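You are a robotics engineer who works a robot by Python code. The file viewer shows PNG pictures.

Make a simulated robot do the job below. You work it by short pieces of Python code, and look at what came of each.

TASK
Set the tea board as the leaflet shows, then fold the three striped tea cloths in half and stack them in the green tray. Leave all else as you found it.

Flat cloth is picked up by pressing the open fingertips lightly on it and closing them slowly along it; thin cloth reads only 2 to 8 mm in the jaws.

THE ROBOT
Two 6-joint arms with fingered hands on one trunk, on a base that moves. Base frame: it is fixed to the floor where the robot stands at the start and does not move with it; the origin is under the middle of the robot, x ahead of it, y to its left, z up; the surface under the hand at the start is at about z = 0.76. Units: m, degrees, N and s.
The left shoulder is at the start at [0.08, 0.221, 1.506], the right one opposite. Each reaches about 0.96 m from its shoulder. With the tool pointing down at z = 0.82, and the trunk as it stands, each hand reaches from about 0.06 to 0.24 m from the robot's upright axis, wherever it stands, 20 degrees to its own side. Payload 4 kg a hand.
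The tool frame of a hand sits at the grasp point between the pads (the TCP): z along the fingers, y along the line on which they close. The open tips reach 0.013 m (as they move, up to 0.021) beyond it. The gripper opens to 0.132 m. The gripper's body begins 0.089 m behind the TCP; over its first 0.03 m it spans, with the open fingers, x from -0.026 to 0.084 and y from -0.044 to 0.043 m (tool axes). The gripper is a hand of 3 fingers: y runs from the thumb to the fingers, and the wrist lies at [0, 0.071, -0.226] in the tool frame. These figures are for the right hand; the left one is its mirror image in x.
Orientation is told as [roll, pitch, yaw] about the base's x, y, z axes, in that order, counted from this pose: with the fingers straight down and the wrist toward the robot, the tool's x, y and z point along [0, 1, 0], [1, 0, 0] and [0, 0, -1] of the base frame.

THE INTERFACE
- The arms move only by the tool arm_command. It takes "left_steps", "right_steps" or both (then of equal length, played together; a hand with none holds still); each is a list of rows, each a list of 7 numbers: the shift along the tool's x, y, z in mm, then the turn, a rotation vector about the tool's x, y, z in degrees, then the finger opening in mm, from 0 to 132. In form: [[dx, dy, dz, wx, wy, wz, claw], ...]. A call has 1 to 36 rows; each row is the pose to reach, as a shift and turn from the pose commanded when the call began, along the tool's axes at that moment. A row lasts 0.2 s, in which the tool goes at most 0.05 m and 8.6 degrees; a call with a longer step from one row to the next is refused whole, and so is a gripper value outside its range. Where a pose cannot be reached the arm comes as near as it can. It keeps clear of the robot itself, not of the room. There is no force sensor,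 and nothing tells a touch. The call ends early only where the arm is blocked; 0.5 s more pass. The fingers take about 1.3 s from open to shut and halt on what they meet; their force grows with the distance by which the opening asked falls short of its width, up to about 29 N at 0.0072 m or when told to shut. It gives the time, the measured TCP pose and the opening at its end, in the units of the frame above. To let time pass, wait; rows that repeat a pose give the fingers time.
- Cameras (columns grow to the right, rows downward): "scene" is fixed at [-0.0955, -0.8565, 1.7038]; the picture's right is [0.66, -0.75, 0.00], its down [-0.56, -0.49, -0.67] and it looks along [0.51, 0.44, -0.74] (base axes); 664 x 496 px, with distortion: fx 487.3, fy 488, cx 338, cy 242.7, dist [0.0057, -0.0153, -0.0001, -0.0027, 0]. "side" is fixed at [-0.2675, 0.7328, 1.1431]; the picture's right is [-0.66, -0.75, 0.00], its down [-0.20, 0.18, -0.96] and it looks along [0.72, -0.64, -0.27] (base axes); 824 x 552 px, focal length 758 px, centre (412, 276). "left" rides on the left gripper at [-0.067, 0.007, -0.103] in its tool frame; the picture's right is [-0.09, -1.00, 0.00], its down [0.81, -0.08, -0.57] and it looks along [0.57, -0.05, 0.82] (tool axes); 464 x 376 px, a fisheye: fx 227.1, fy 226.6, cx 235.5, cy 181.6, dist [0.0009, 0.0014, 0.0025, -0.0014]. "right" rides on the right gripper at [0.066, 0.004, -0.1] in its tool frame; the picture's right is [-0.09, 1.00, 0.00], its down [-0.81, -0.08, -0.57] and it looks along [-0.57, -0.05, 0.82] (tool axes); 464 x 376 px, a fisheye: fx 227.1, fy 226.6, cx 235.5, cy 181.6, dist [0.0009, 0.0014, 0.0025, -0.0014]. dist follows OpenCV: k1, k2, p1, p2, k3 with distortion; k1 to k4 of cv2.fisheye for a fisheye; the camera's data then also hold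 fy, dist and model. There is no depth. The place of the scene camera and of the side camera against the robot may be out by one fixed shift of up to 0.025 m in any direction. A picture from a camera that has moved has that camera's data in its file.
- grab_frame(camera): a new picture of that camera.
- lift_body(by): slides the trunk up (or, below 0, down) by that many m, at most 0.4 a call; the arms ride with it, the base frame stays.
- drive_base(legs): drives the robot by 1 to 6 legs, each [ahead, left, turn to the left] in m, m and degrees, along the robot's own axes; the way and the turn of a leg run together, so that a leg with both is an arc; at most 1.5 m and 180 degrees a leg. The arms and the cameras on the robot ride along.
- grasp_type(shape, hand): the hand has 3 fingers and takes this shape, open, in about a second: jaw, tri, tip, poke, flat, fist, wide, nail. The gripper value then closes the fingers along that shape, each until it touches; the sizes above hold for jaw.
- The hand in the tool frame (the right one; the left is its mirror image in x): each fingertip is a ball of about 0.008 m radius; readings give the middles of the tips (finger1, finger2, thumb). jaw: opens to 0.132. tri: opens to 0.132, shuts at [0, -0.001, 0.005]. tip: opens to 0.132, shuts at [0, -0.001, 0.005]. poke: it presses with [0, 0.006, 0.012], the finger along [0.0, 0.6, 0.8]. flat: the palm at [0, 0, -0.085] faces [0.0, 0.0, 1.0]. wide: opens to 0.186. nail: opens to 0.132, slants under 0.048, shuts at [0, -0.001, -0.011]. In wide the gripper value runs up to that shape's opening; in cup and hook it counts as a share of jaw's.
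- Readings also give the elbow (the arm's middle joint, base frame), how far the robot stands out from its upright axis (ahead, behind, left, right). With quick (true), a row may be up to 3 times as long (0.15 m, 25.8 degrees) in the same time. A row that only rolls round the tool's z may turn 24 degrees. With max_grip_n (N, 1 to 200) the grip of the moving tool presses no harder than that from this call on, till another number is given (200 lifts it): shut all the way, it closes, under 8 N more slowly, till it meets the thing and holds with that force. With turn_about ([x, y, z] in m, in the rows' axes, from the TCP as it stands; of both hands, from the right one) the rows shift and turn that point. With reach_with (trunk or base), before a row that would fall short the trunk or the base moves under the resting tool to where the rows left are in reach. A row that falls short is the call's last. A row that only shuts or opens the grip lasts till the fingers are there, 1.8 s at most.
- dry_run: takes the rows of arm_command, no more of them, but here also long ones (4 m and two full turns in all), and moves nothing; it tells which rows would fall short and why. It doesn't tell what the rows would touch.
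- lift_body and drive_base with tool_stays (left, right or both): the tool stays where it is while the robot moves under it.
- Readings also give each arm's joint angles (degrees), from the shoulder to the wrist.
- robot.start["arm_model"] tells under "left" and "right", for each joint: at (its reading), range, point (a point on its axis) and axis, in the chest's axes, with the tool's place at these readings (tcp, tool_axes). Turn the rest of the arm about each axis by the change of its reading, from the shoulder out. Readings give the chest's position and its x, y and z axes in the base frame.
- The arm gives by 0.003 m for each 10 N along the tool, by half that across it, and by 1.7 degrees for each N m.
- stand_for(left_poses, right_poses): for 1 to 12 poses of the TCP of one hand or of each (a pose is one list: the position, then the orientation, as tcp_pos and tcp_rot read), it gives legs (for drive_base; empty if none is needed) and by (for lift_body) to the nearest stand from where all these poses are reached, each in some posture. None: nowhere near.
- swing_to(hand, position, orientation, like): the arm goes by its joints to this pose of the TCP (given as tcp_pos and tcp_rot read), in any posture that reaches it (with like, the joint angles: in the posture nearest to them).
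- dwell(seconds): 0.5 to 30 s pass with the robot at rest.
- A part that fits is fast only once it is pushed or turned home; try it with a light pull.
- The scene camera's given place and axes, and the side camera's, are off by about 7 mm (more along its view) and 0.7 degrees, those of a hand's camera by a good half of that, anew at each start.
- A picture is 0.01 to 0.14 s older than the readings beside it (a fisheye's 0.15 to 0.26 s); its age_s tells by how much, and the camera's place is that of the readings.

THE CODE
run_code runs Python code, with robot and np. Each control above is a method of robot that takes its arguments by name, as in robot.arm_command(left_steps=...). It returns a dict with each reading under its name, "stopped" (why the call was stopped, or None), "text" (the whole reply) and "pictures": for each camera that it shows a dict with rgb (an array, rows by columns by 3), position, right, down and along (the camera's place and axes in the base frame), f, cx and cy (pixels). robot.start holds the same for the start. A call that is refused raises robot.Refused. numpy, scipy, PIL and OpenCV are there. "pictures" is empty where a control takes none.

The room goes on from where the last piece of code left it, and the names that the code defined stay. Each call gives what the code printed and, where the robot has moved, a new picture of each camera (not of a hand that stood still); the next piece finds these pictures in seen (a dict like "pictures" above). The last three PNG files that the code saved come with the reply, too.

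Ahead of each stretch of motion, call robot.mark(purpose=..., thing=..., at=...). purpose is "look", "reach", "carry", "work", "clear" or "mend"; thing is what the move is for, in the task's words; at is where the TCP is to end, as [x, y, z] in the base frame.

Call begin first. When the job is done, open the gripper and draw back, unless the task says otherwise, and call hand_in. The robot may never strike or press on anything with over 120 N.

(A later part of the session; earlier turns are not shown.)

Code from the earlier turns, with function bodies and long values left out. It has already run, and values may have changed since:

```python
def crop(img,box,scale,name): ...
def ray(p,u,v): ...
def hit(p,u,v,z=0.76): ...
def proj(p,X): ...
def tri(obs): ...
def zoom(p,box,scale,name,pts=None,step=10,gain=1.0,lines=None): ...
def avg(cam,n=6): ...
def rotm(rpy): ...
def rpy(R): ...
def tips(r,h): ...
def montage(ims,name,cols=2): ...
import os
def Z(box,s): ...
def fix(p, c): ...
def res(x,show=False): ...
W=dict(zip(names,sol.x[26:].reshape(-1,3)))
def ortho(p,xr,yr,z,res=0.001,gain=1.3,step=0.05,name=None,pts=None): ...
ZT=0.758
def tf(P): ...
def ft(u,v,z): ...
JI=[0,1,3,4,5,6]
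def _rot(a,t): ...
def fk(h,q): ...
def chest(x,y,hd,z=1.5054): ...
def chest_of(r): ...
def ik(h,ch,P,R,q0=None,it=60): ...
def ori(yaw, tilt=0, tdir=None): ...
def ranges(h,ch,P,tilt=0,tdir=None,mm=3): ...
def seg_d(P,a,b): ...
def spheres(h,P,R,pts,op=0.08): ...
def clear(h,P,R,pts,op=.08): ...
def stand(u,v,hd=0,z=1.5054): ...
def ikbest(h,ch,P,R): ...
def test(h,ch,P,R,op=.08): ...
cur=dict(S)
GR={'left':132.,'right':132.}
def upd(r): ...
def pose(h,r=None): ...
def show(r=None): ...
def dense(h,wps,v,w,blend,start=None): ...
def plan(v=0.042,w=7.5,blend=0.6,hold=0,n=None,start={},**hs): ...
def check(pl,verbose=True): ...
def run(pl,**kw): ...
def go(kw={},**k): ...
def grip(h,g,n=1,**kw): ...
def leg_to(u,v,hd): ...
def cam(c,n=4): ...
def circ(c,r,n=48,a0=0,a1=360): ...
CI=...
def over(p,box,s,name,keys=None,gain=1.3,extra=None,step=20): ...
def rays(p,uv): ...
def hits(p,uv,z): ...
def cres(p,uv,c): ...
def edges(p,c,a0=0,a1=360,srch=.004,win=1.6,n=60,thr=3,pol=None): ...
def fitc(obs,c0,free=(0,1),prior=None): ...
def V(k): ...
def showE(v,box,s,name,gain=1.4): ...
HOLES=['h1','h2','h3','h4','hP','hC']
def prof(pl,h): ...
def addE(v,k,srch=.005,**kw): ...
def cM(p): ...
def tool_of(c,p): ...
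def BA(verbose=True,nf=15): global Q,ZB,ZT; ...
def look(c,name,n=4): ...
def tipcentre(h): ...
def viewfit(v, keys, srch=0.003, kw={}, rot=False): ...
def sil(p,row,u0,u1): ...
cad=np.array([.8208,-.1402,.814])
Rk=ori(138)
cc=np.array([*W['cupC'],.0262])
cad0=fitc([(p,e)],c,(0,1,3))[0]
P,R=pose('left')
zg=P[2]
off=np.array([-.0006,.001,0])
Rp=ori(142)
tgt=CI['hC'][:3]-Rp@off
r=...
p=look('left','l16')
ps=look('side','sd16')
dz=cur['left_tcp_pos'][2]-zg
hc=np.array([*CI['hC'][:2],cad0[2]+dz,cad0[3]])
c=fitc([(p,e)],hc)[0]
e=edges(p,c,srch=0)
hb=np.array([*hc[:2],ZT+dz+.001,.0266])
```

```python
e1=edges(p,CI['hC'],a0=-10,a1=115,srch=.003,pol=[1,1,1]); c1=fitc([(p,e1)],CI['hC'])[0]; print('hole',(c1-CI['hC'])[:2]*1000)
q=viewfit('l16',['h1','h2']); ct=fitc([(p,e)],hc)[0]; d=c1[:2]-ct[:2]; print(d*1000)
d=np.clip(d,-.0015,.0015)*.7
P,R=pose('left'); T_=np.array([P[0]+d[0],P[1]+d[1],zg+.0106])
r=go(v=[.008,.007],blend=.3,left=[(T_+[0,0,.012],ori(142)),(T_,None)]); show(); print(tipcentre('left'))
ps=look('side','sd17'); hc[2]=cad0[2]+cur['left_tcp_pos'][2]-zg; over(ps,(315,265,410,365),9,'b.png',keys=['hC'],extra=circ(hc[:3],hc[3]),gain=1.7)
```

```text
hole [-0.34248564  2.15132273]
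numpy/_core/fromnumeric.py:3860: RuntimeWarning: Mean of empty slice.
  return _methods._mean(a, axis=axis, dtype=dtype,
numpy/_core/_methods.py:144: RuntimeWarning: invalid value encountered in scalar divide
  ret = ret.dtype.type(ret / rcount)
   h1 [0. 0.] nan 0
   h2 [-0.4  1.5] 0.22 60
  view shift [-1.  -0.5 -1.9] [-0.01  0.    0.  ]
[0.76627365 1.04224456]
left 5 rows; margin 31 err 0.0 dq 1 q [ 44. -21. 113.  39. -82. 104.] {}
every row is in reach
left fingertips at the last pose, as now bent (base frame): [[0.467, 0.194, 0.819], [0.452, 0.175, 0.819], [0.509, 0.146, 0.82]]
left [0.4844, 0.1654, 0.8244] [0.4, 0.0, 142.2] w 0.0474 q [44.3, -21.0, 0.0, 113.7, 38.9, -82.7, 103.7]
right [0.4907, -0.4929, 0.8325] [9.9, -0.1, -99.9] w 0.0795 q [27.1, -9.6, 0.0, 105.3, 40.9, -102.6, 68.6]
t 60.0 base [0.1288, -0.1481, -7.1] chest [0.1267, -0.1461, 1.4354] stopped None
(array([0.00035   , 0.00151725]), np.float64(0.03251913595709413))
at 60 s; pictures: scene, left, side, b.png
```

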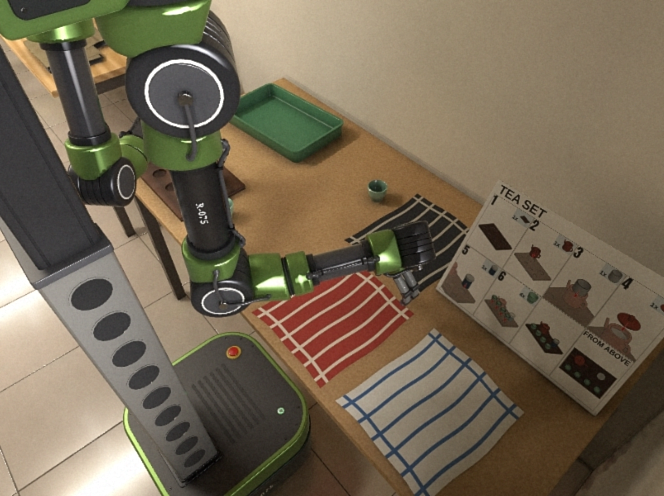

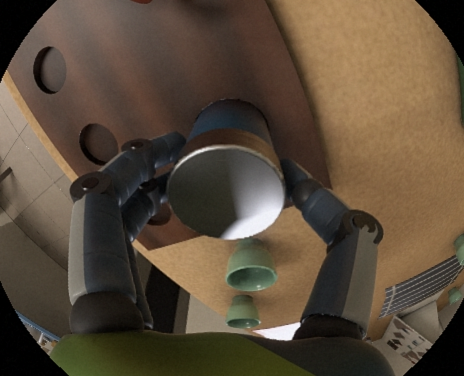

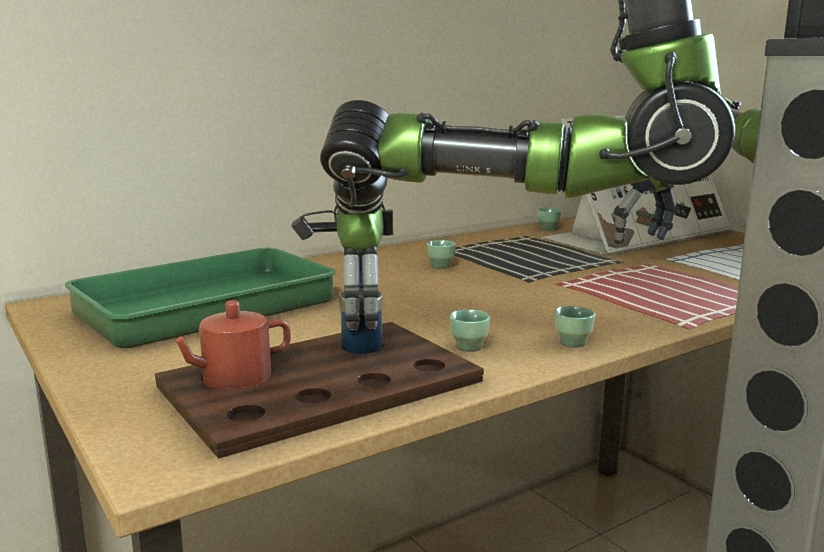

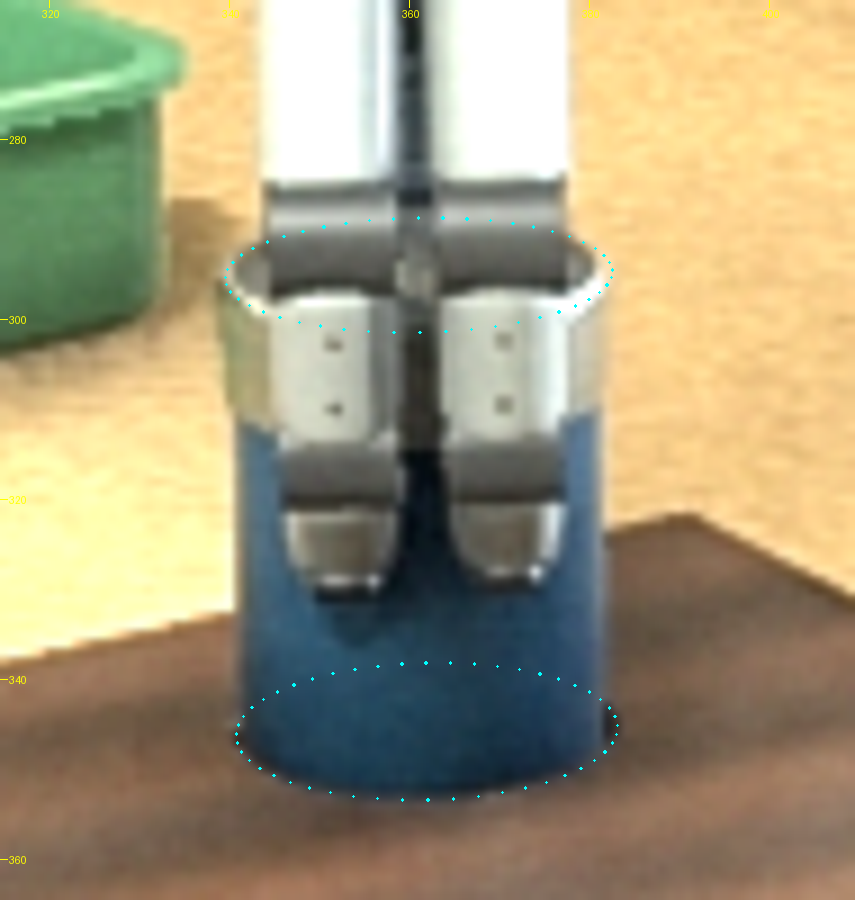

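```python
P,R=pose('left'); ca=np.array([.4205,.0288,.800])
for yw in (125,100,80):
    GR['left']=72.; Rk=ori(yw)
    pl=plan(v=[.03,.042,.042,.025],blend=.5,left=[(P+[0,0,.05],None,72),(P+[-.02,-.06,.058],ori((142+yw)/2),76),(ca+[.003,.006,.055],Rk,78),(ca,Rk,78)]); check(pl)
    q,e,m,pts=ik('left',chest_of(cur),ca+[0,0,.055],Rk,np.array(cur['left_joint angles'])[JI]); print(tf(pts[2]))
GR['left']=0.
```

```text
left 10 rows; margin 20 err 0.0 dq 7 q [ 17. -35. 117.  39. -68. 105.] {}
left hand would fall short: row 4, 5, 6, 7, 8, 9, 10 (row 4: the arm would meet the robot's body; short by 0.022 m and 3.0 degrees; the last pose is in reach with the trunk moved by 0.15 m; with reach_with the robot looks for a place from which the rows are in reach)
left fingertips at the last pose, as now bent (base frame): [[0.413, 0.062, 0.794], [0.393, 0.048, 0.794], [0.439, 0.003, 0.795]]
[0.038  0.0347 1.1106]
left 12 rows; margin 18 err 0.0 dq 5 q [ 19. -30. 115.  40. -87.  86.] {}
left hand would fall short: row 5, 6, 7, 8, 9, 10, 11, 12 (row 5: the arm would meet the robot's body; short by 0.004 m and 1.0 degrees; the last pose is in reach with the trunk moved by 0.15 m; with reach_with the robot looks for a place from which the rows are in reach)
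left fingertips at the last pose, as now bent (base frame): [[0.427, 0.062, 0.794], [0.404, 0.058, 0.794], [0.427, -0.002, 0.795]]
[0.0676 0.0372 1.0953]
left 15 rows; margin 7 err 0.0 dq 4 q [  18.  -26.  113.   38. -100.   72.] {}
left hand would fall short: row 9, 10, 11, 12, 13, 14, 15 (row 9: the arm would meet the robot's body; short by 0.018 m and 7.0 degrees; the last pose is in reach with the trunk moved by 0.1 m; with reach_with the robot looks for a place from which the rows are in reach)
left fingertips at the last pose, as now bent (base frame): [[0.439, 0.058, 0.794], [0.415, 0.062, 0.794], [0.416, -0.002, 0.795]]
[0.0891 0.048  1.085 ]
at 60 s; pictures: scene, side
```

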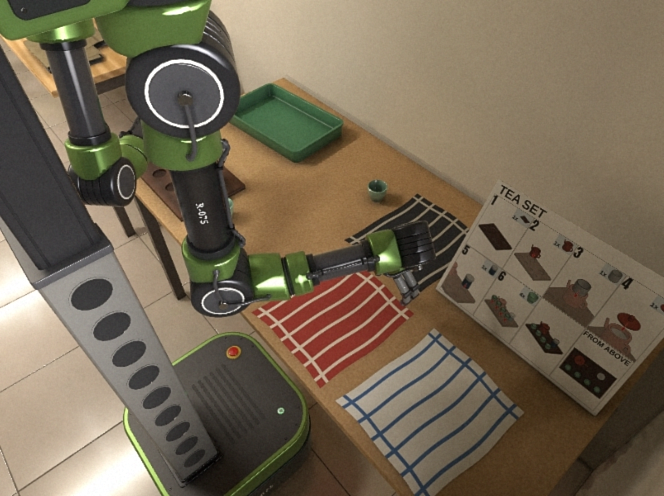

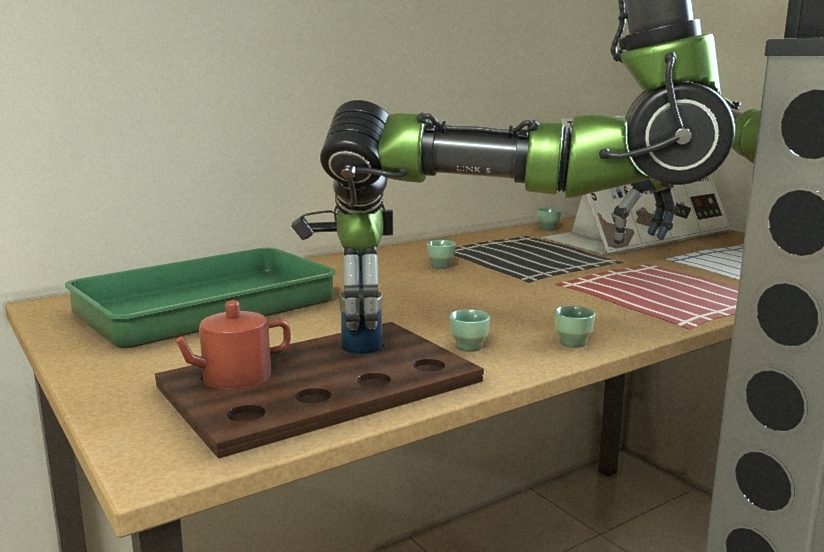

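```python
P,R=pose('left')
robot.mark(purpose='clear',thing='tea caddy',at=[float(P[0]),float(P[1]),.88])
r=upd(robot.arm_command(left_steps=[[0,0,.4,0,0,0,54],[0,0,.4,0,0,0,74]])); GR['left']=74.
cc=np.array([.7575,-.2382,.800]); Rk=ori(128)
robot.mark(purpose='reach',thing='cup',at=cc.tolist())
r=go(v=[.03,.042,.042,.025],blend=.5,left=[(P+[0.002,0,.06],None,74),(P+[.09,-.08,.06],ori(139),76),(cc+[-.006,.008,.06],Rk,78),(cc,Rk,78)]); show()
p=look('left','l18'); ps=look('side','sd18')
ci=np.array([*W['cupC'][:2],.805,.0262])
def rim(p,c0,srch=.005,**kw):
    e=edges(p,c0,srch=srch,**kw); c=fitc([(p,e)],c0)[0]; e=edges(p,c,srch=0,**kw); return e,fitc([(p,e)],c0)[0],fitc([(p,e)],c0,(0,1,3))
e,c,f3=rim(p,ci); print(c,f3)
zoom(p,(120,70,350,270),5,'a.png',e,step=20,gain=1.5)
over(ps,(315,265,410,365),9,'b.png',keys=['hC'],extra=circ(hc[:3],hc[3]),gain=1.7)
```

```text
left 18 rows; margin 23 err 0.0 dq 9 q [-19.  29.  51.  23. -45. 143.] {}
every row is in reach
left fingertips at the last pose, as now bent (base frame): [[0.74, -0.195, 0.795], [0.722, -0.211, 0.795], [0.787, -0.274, 0.796]]
left [0.7579, -0.2377, 0.7993] [-0.1, -0.1, 128.1] w 0.0765 q [-19.7, 27.6, 0.0, 52.9, 22.2, -45.3, 144.3]
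right [0.4906, -0.4935, 0.8323] [9.9, -0.1, -99.9] w 0.0795 q [27.2, -9.8, 0.0, 105.5, 40.9, -102.7, 68.6]
t 65.4 base [0.1288, -0.1481, -7.1] chest [0.1282, -0.1472, 1.4354] stopped None
l18 cam in tool [-62.7   7.5 -97.4]
[ 0.75689579 -0.23853824  0.805       0.0262    ] (array([ 0.75692313, -0.23851506,  0.805     ,  0.02611357]), np.float64(0.35), 50)
at 65 s; pictures: scene, left, side, a.png, b.png
```

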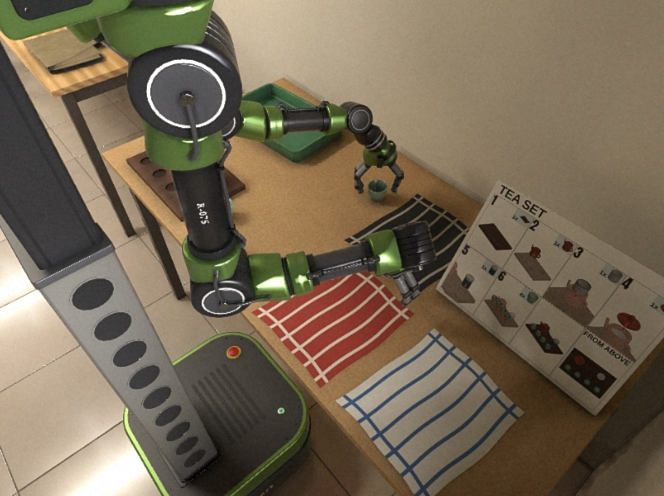

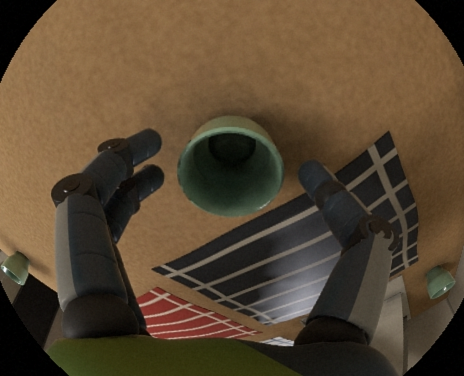

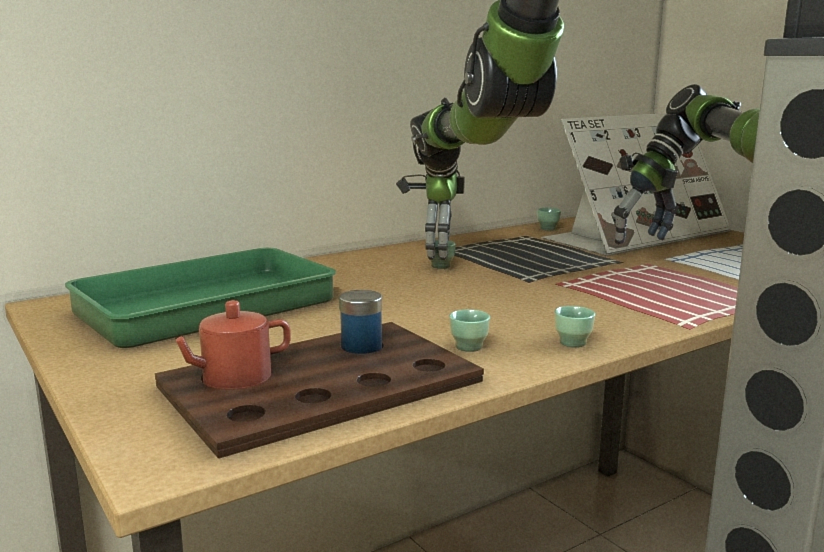

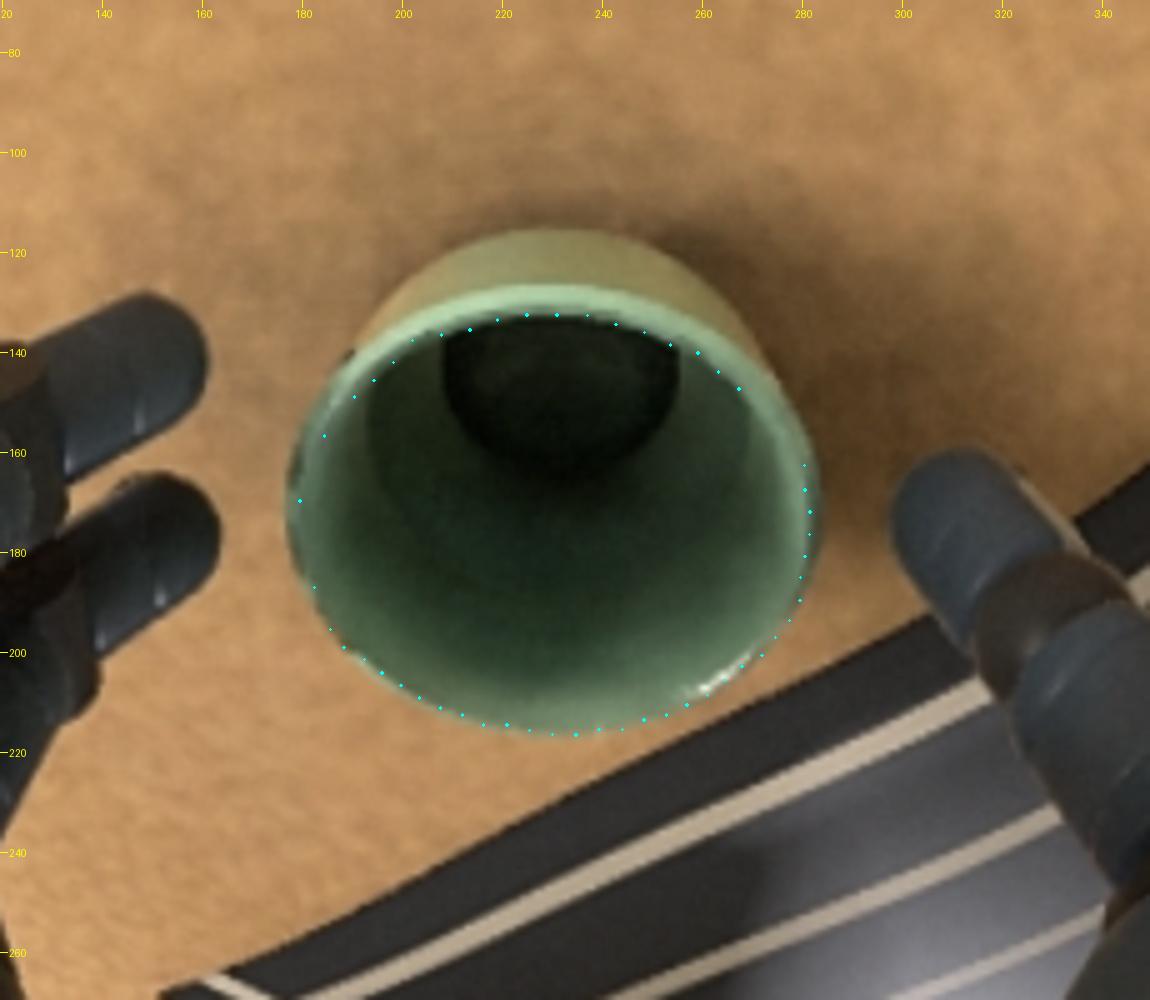

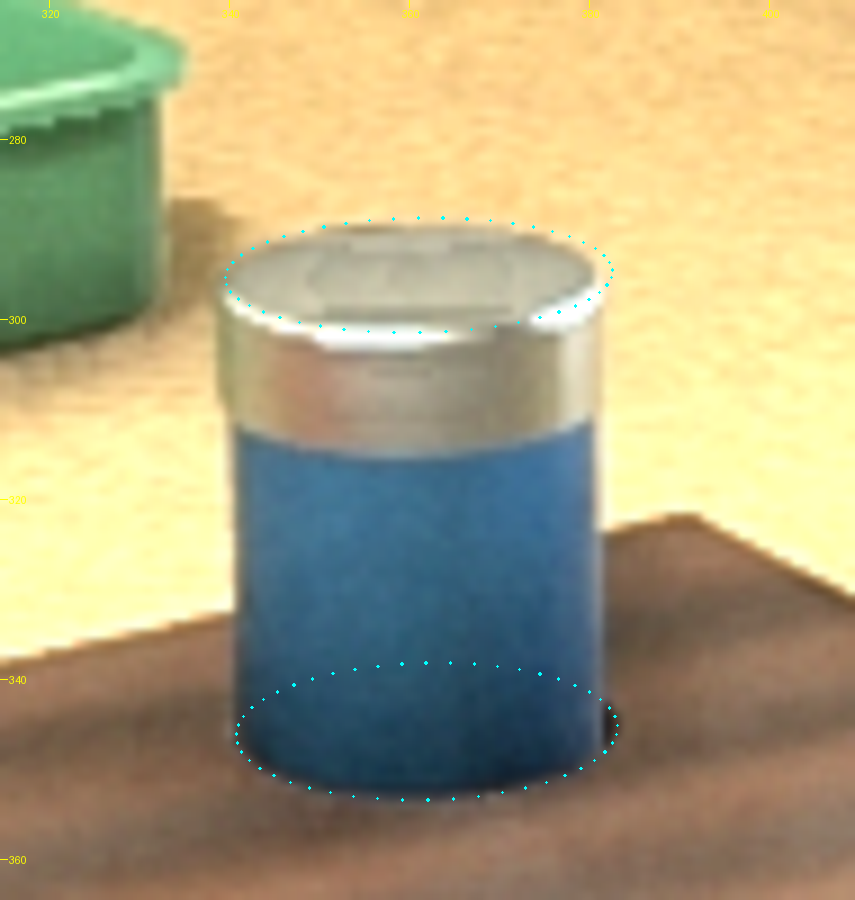

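```python
r=grip('left',0,max_grip_n=8); print(r['left_gripper_width'],r['left_fingertips'],tipcentre('left'))
p=look('left','l19'); P,R=pose('left'); zg=P[2]
co=np.array([P[0],P[1],.8043,.0274]); e,c,f3=rim(p,co,pol=None); print(c,f3,R.T@(c[:3]-P)*1000)
zoom(p,(160,100,300,230),6,'c.png',e,step=20,gain=1.5)
off=np.array([0,.0012,0]); Rp=ori(200); tgt=CI['h1'][:3]-Rp@off; tgt[2]=zg+(ZB-ZT)+.012
robot.mark(purpose='carry',thing='cup',at=[float(tgt[0]),float(tgt[1]),float(zg+.011)])
pl=plan(v=[.03,.042,.042,.042,.035,.02],blend=.5,left=[(P+[-.012,.008,.06],None),((.58,.10,.915),ori(150)),((.47,.24,.925),ori(180)),(tgt+[-.003,-.04,.07],ori(198)),(tgt+[0,-.003,.025],Rp),(tgt,Rp)]); check(pl); prof(pl,'left')
```

```text
0.0465 [[-0.0125, 0.0316, 0.0051], [0.0122, 0.0323, 0.0046], [0.0003, -0.0318, 0.0046]] (array([0.00071928, 0.00127676]), np.float64(0.03307942086786767))
l19 cam in tool [-62.7   7.5 -97.4]
[ 0.7548166  -0.23791588  0.8043      0.0274    ] (array([ 0.75495455, -0.23766945,  0.8043    ,  0.02717309]), np.float64(0.54), 38) [ 2.86533433  1.98857256 -5.20154607]
left 24 rows; margin 18 err 0.0 dq 9 q [ 77. -10. 105.  31. -70. 126.] {}
every row is in reach
left fingertips at the last pose, as now bent (base frame): [[0.375, 0.383, 0.825], [0.383, 0.36, 0.825], [0.439, 0.393, 0.826]]
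left [ 0.7802 -0.1428  0.8058] [-19.  28.  54.  22. -46. 144.] 0.0 el [0.42 0.02 1.12] wr [ 0.73 -0.09  1.03]
left [ 0.7758 -0.1405  0.826 ] [-19.  26.  60.  21. -51. 147.] 0.0 el [0.41 0.02 1.11] wr [ 0.73 -0.09  1.05]
left [ 0.7677 -0.1337  0.8512] [-19.  23.  68.  19. -56. 149.] 0.0 el [0.39 0.03 1.11] wr [ 0.72 -0.08  1.08]
left [ 0.7504 -0.1095  0.8638] [-17.  19.  77.  19. -60. 150.] 0.0 el [0.37 0.04 1.09] wr [ 0.7  -0.06  1.09]
left [ 0.7284 -0.0767  0.8701] [-14.  13.  85.  18. -63. 151.] 0.0 el [0.34 0.06 1.08] wr [ 0.67 -0.03  1.1 ]
left [ 0.7062 -0.0436  0.8761] [-11.   9.  93.  18. -66. 151.] 0.0 el [0.32 0.07 1.07] wr [ 0.65 -0.    1.1 ]
left [ 0.6841 -0.0104  0.8822] [ -8.   4.  99.  19. -68. 151.] 0.0 el [0.29 0.08 1.07] wr [0.63 0.03 1.11]
left [0.6619 0.0228 0.8882] [ -4.   1. 105.  20. -70. 150.] 0.0 el [0.26 0.09 1.06] wr [0.6  0.06 1.11]
left [0.6397 0.0559 0.8942] [  1.  -3. 109.  21. -72. 148.] 0.0 el [0.24 0.09 1.06] wr [0.58 0.09 1.12]
left [0.6175 0.0891 0.9003] [  6.  -6. 114.  22. -74. 146.] 0.0 el [0.22 0.09 1.06] wr [0.56 0.12 1.13]
left [0.5954 0.1223 0.9063] [ 12.  -9. 117.  24. -76. 143.] 0.0 el [0.2  0.08 1.06] wr [0.53 0.15 1.13]
left [0.5728 0.1552 0.9121] [ 19. -11. 120.  26. -79. 140.] 0.0 el [0.19 0.08 1.06] wr [0.51 0.18 1.14]
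left [0.5472 0.1858 0.9161] [ 25. -13. 123.  27. -80. 138.] 0.0 el [0.18 0.07 1.06] wr [0.48 0.21 1.14]
left [0.5188 0.2143 0.9185] [ 32. -16. 126.  27. -80. 138.] 0.0 el [0.17 0.05 1.07] wr [0.45 0.23 1.14]
left [0.4903 0.2427 0.9208] [ 40. -18. 127.  27. -80. 138.] 0.0 el [0.16 0.04 1.07] wr [0.42 0.25 1.15]
left [0.4618 0.2712 0.9229] [ 47. -19. 129.  28. -81. 137.] 0.0 el [0.16 0.02 1.07] wr [0.39 0.27 1.15]
left [0.4342 0.3002 0.9223] [ 55. -19. 129.  29. -81. 136.] 0.0 el [0.17 0.02 1.07] wr [0.36 0.29 1.15]
left [0.4088 0.3306 0.9156] [ 63. -18. 127.  29. -81. 134.] 0.0 el [0.18 0.02 1.07] wr [0.34 0.31 1.14]
left [0.3842 0.3613 0.9073] [ 69. -17. 124.  30. -80. 133.] 0.0 el [0.2  0.02 1.07] wr [0.32 0.34 1.13]
left [0.3652 0.3897 0.8948] [ 74. -14. 120.  30. -79. 132.] 0.0 el [0.21 0.03 1.06] wr [0.3  0.36 1.12]
left [0.3604 0.4121 0.872 ] [ 76. -12. 114.  30. -76. 130.] 0.0 el [0.21 0.05 1.06] wr [0.3  0.38 1.1 ]
left [0.3597 0.4258 0.8489] [ 77. -10. 109.  31. -73. 128.] 0.0 el [0.22 0.06 1.06] wr [0.3  0.39 1.07]
left [0.3594 0.4289 0.8346] [ 77. -10. 106.  31. -71. 127.] 0.0 el [0.22 0.06 1.06] wr [0.3  0.4  1.06]
left [0.3593 0.4295 0.83  ] [ 77. -10. 105.  31. -70. 126.] 0.0 el [0.22 0.06 1.06] wr [0.3  0.4  1.06]
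at 67 s; pictures: scene, left, side, c.png
```

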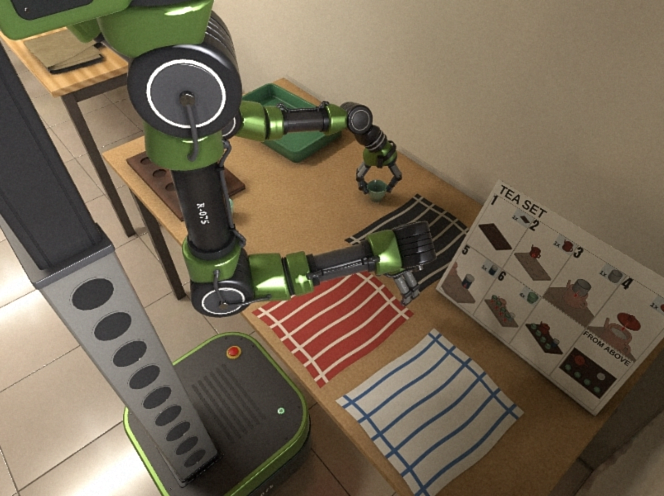

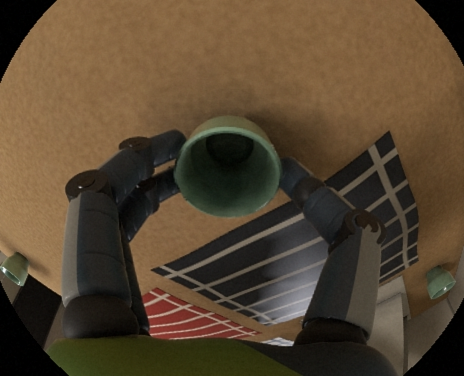

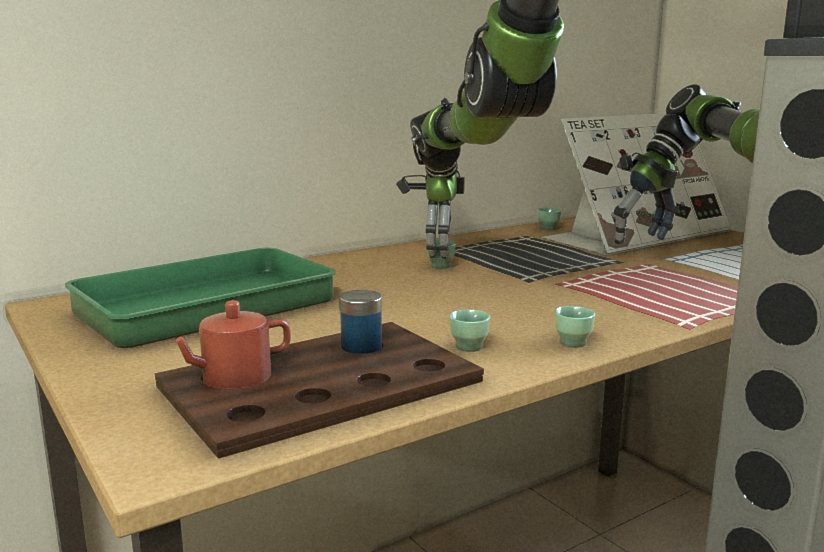

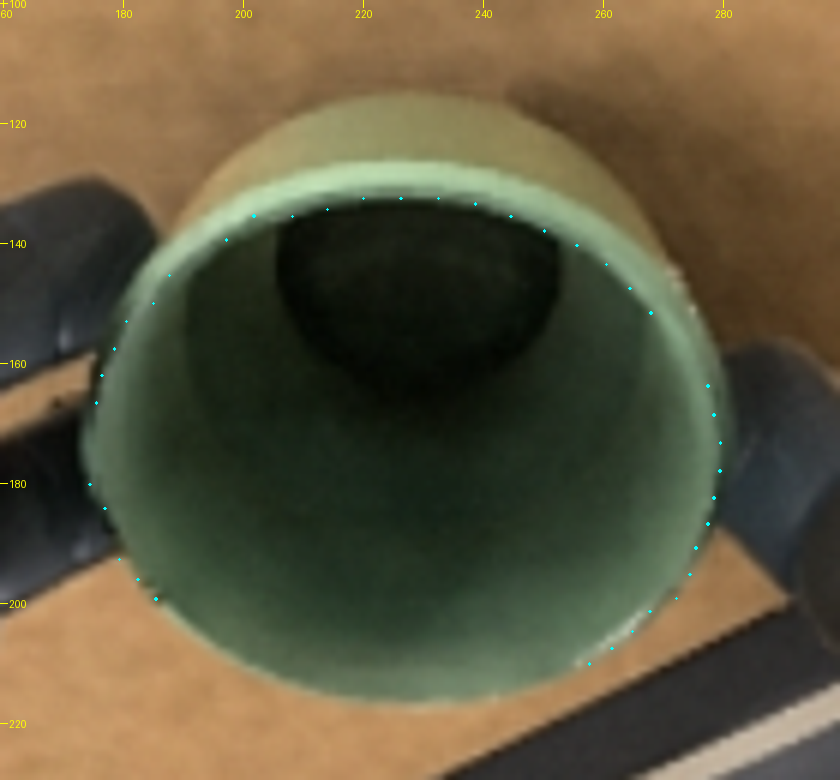

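```python
r=run(pl); show(); print(tipcentre('left'))
def cupcheck(h,hole,tag,zg,box=None,nm=('a.png','b.png')):
    p=look(h,h[0]+tag); ps=look('side','sd'+tag); dz=cur[h+'_tcp_pos'][2]-zg; c=CI[hole]
    ex=np.vstack([circ([c[0],c[1],ZT+dz+.001],.0185),circ([c[0],c[1],.804+dz],.0277)])
    over(p,(100,50,360,260),5,nm[0],keys=HOLES,extra=ex,gain=1.6)
    u,v=proj(ps,c[:3])[0].astype(int); over(ps,(u-45,v-85,u+45,v+20),10,nm[1],keys=[hole],extra=ex,gain=1.5); return p,ps,dz
p,ps,dz=cupcheck('left','h1','20',zg)
```

```text
left [0.4092, 0.383, 0.8304] [0.1, 0.2, -159.9] w 0.0459 q [77.2, -10.3, 0.0, 106.0, 31.7, -70.2, 126.2]
right [0.4907, -0.4932, 0.8322] [9.9, -0.1, -99.9] w 0.0795 q [27.2, -9.6, 0.0, 105.2, 40.9, -102.6, 68.5]
t 73.0 base [0.1288, -0.1481, -7.1] chest [0.1267, -0.1456, 1.4354] stopped None
(array([0.00086239, 0.0012502 ]), np.float64(0.033054980151888014))
l20 cam in tool [-65.5   6.5 -99.5]
at 73 s; pictures: scene, left, side, a.png, b.png
```

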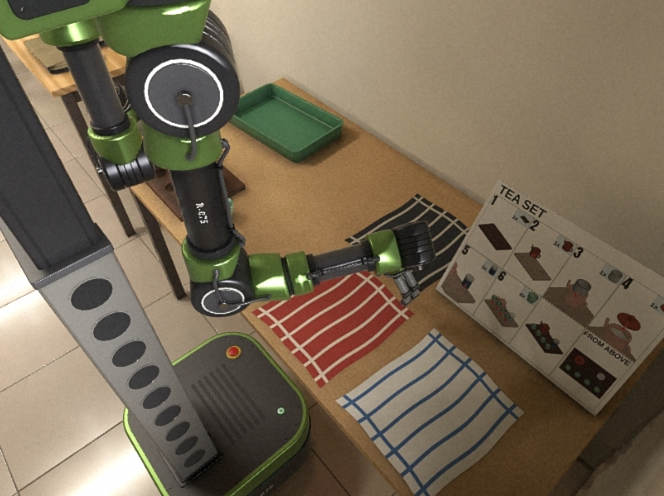

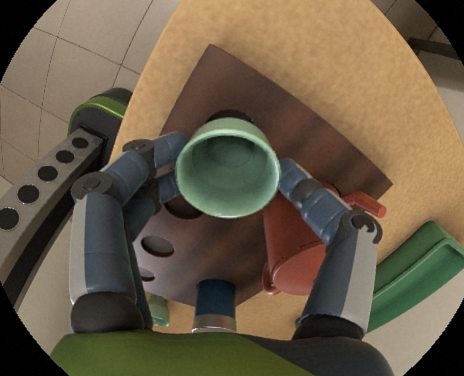

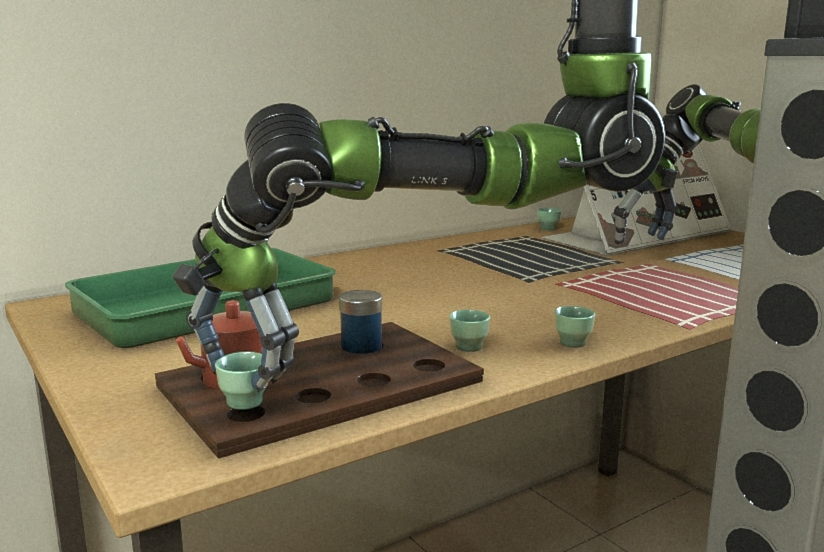

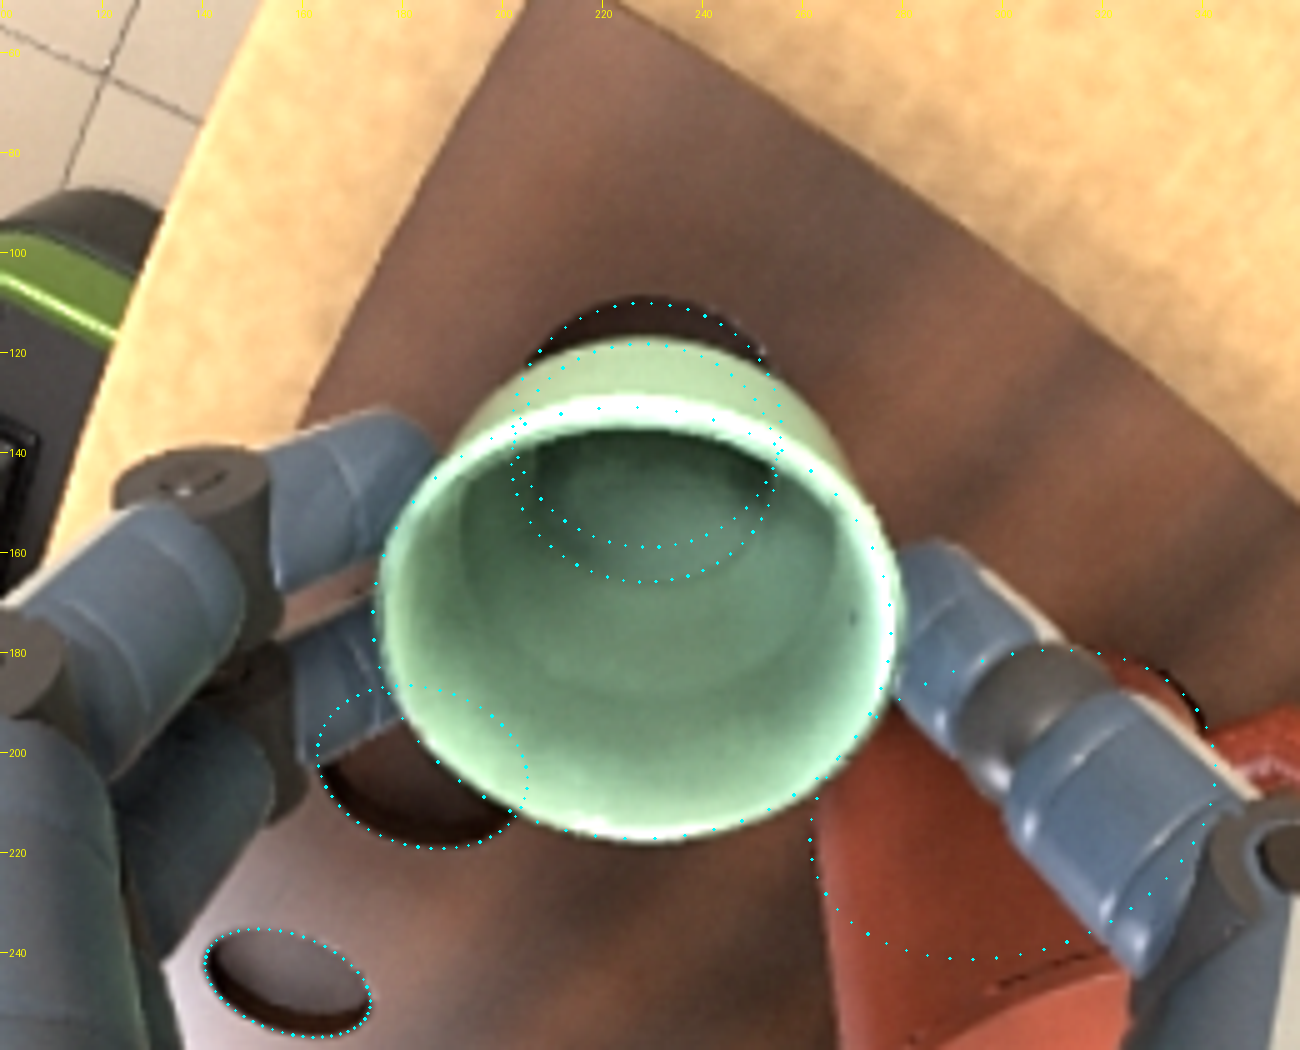

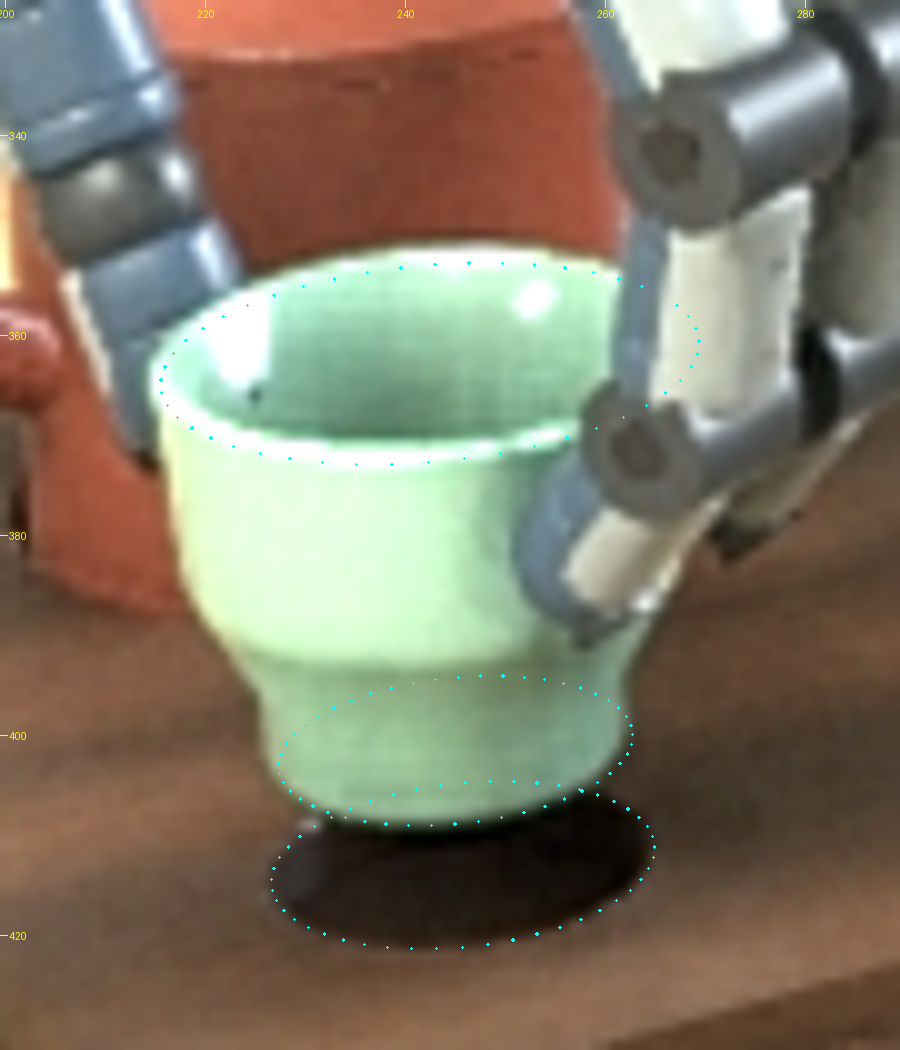

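```python
P,R=pose('left'); T_=np.array([P[0]-.0007,P[1]-.0008,zg+.0104])
r=go(v=[.008,.007],blend=.3,left=[(T_+[0,0,.012],R),(T_,None)]); show(); print(tipcentre('left'))
p,ps,dz=cupcheck('left','h1','21',zg); os.remove('a.png')
```

```text
left 5 rows; margin 30 err 0.0 dq 1 q [ 77. -10. 102.  32. -67. 125.] {}
every row is in reach
left fingertips at the last pose, as now bent (base frame): [[0.374, 0.382, 0.803], [0.383, 0.359, 0.804], [0.439, 0.393, 0.805]]
left [0.4086, 0.3817, 0.81] [0.0, 0.2, -159.9] w 0.0459 q [77.2, -10.4, 0.0, 102.7, 32.4, -67.3, 124.2]
right [0.4907, -0.4931, 0.8322] [9.9, -0.1, -99.9] w 0.0795 q [27.2, -9.6, 0.0, 105.2, 40.9, -102.6, 68.5]
t 74.3 base [0.1288, -0.1481, -7.1] chest [0.1267, -0.1455, 1.4354] stopped None
(array([0.00086239, 0.0012502 ]), np.float64(0.033054980151888014))
l21 cam in tool [-65.6   6.4 -99.4]
at 74 s; pictures: scene, left, side, b.png
```

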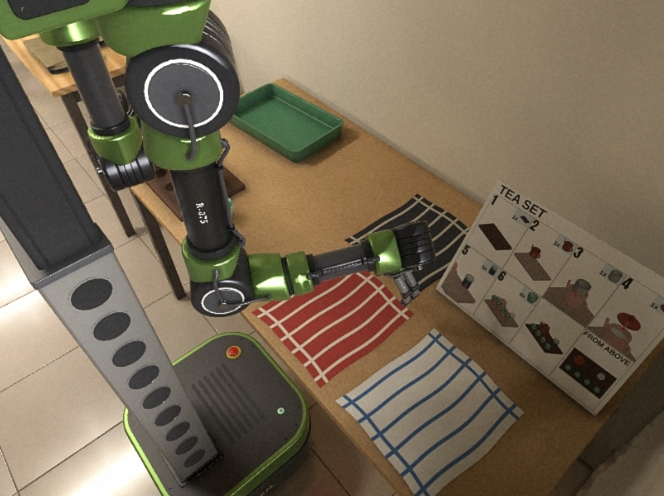

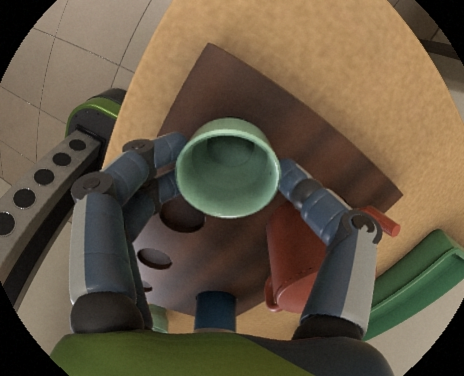

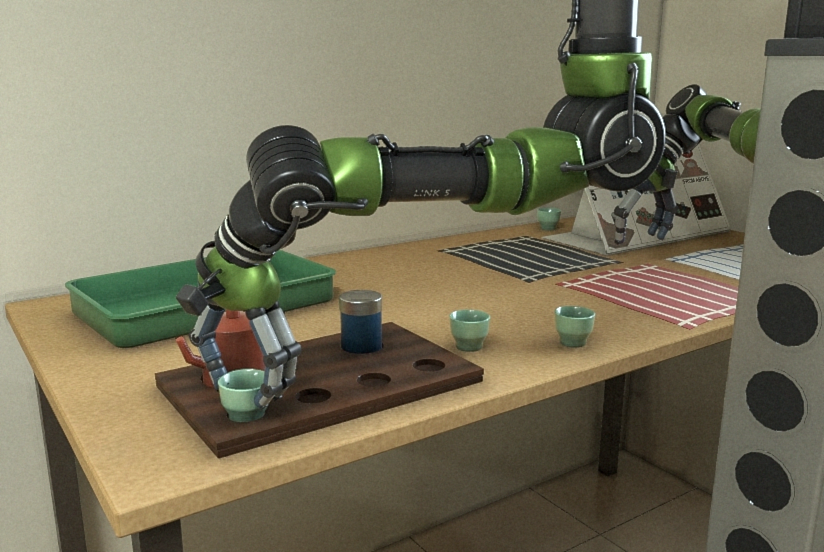

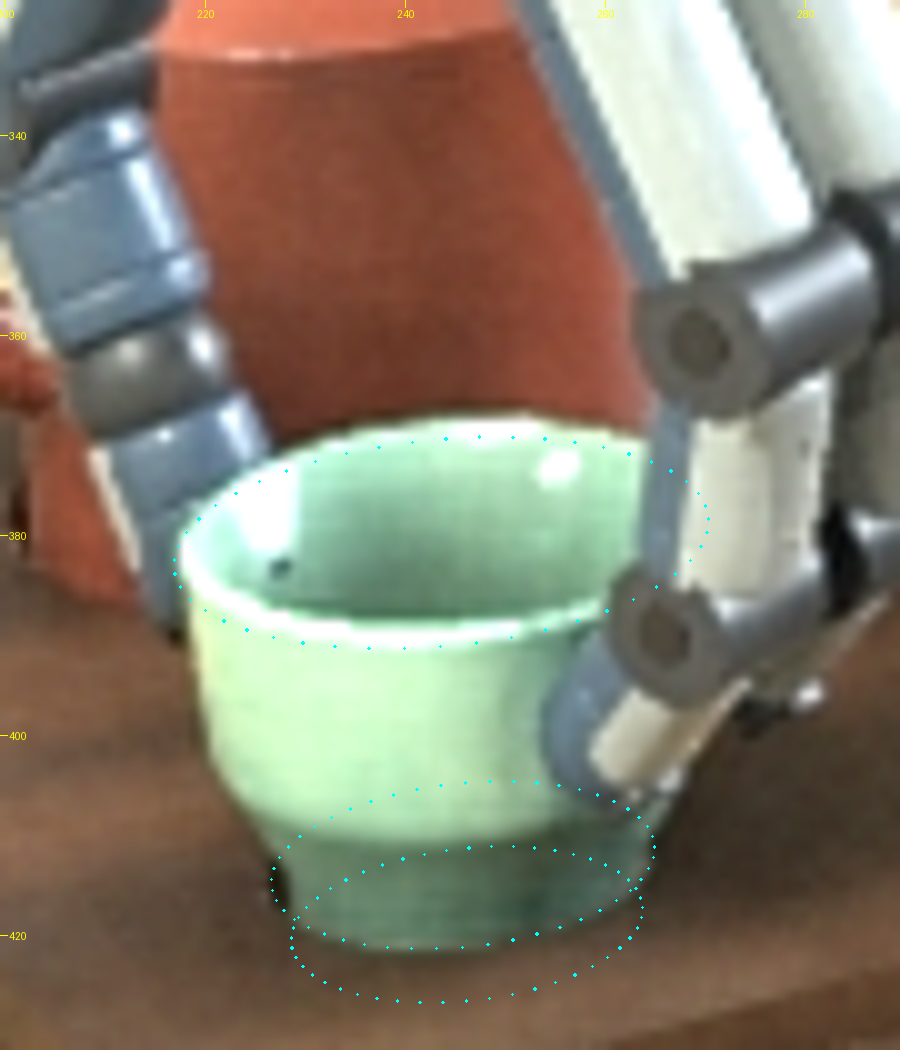

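```python
P,R=pose('left')
robot.mark(purpose='clear',thing='cup',at=[float(P[0]),float(P[1]),.88])
r=upd(robot.arm_command(left_steps=[[0,0,.3,0,0,0,52],[0,0,.3,0,0,0,66]])); GR['left']=66.
r=go(v=[.03,.042,.042],blend=.5,left=[(P+[0,0,.06],None,66),((.42,.30,.90),ori(185),70),((.50,.17,.90),ori(160),76)]); show()
robot.mark(purpose='reach',thing='cup',at=[.4205,.0288,.80])
r=upd(robot.drive_base(legs=[[-.10,0,0]])); show(); print(tf([*cur['robot x, y, heading'][:2],0]))
ps=look('side','sd22'); c=CI['h1']; u,v=proj(ps,c[:3])[0].astype(int); over(ps,(u-45,v-65,u+45,v+20),9,'b.png',keys=['h1'],extra=circ([c[0],c[1],.8146],.0277),gain=1.4)
```

```text
left 10 rows; margin 21 err 0.0 dq 8 q [ 40. -21. 126.  31. -80. 129.] {}
every row is in reach
left fingertips at the last pose, as now bent (base frame): [[0.465, 0.196, 0.893], [0.457, 0.173, 0.894], [0.539, 0.156, 0.895]]
left [0.4999, 0.1698, 0.8993] [-0.4, -0.3, 159.9] w 0.075 q [40.3, -21.4, 0.0, 126.6, 31.1, -80.0, 128.3]
right [0.4907, -0.4935, 0.8321] [9.9, -0.1, -99.9] w 0.0795 q [27.2, -9.6, 0.0, 105.2, 40.9, -102.6, 68.5]
t 78.2 base [0.1288, -0.1481, -7.1] chest [0.1267, -0.1461, 1.4354] stopped None
left [0.402, 0.1816, 0.8993] [0.0, -0.2, 159.8] w 0.075 q [40.6, -21.3, 0.0, 126.6, 31.5, -80.4, 128.3]
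right [0.392, -0.4813, 0.8316] [9.9, -0.1, -100.0] w 0.0795 q [27.2, -9.6, 0.0, 105.2, 40.9, -102.6, 68.5]
t 80.2 base [0.0309, -0.1336, -7.6] chest [0.0291, -0.1335, 1.4354] stopped None
[ 0.047  -0.1288  0.    ]
at 80 s; pictures: scene, right, left, side, b.png
```

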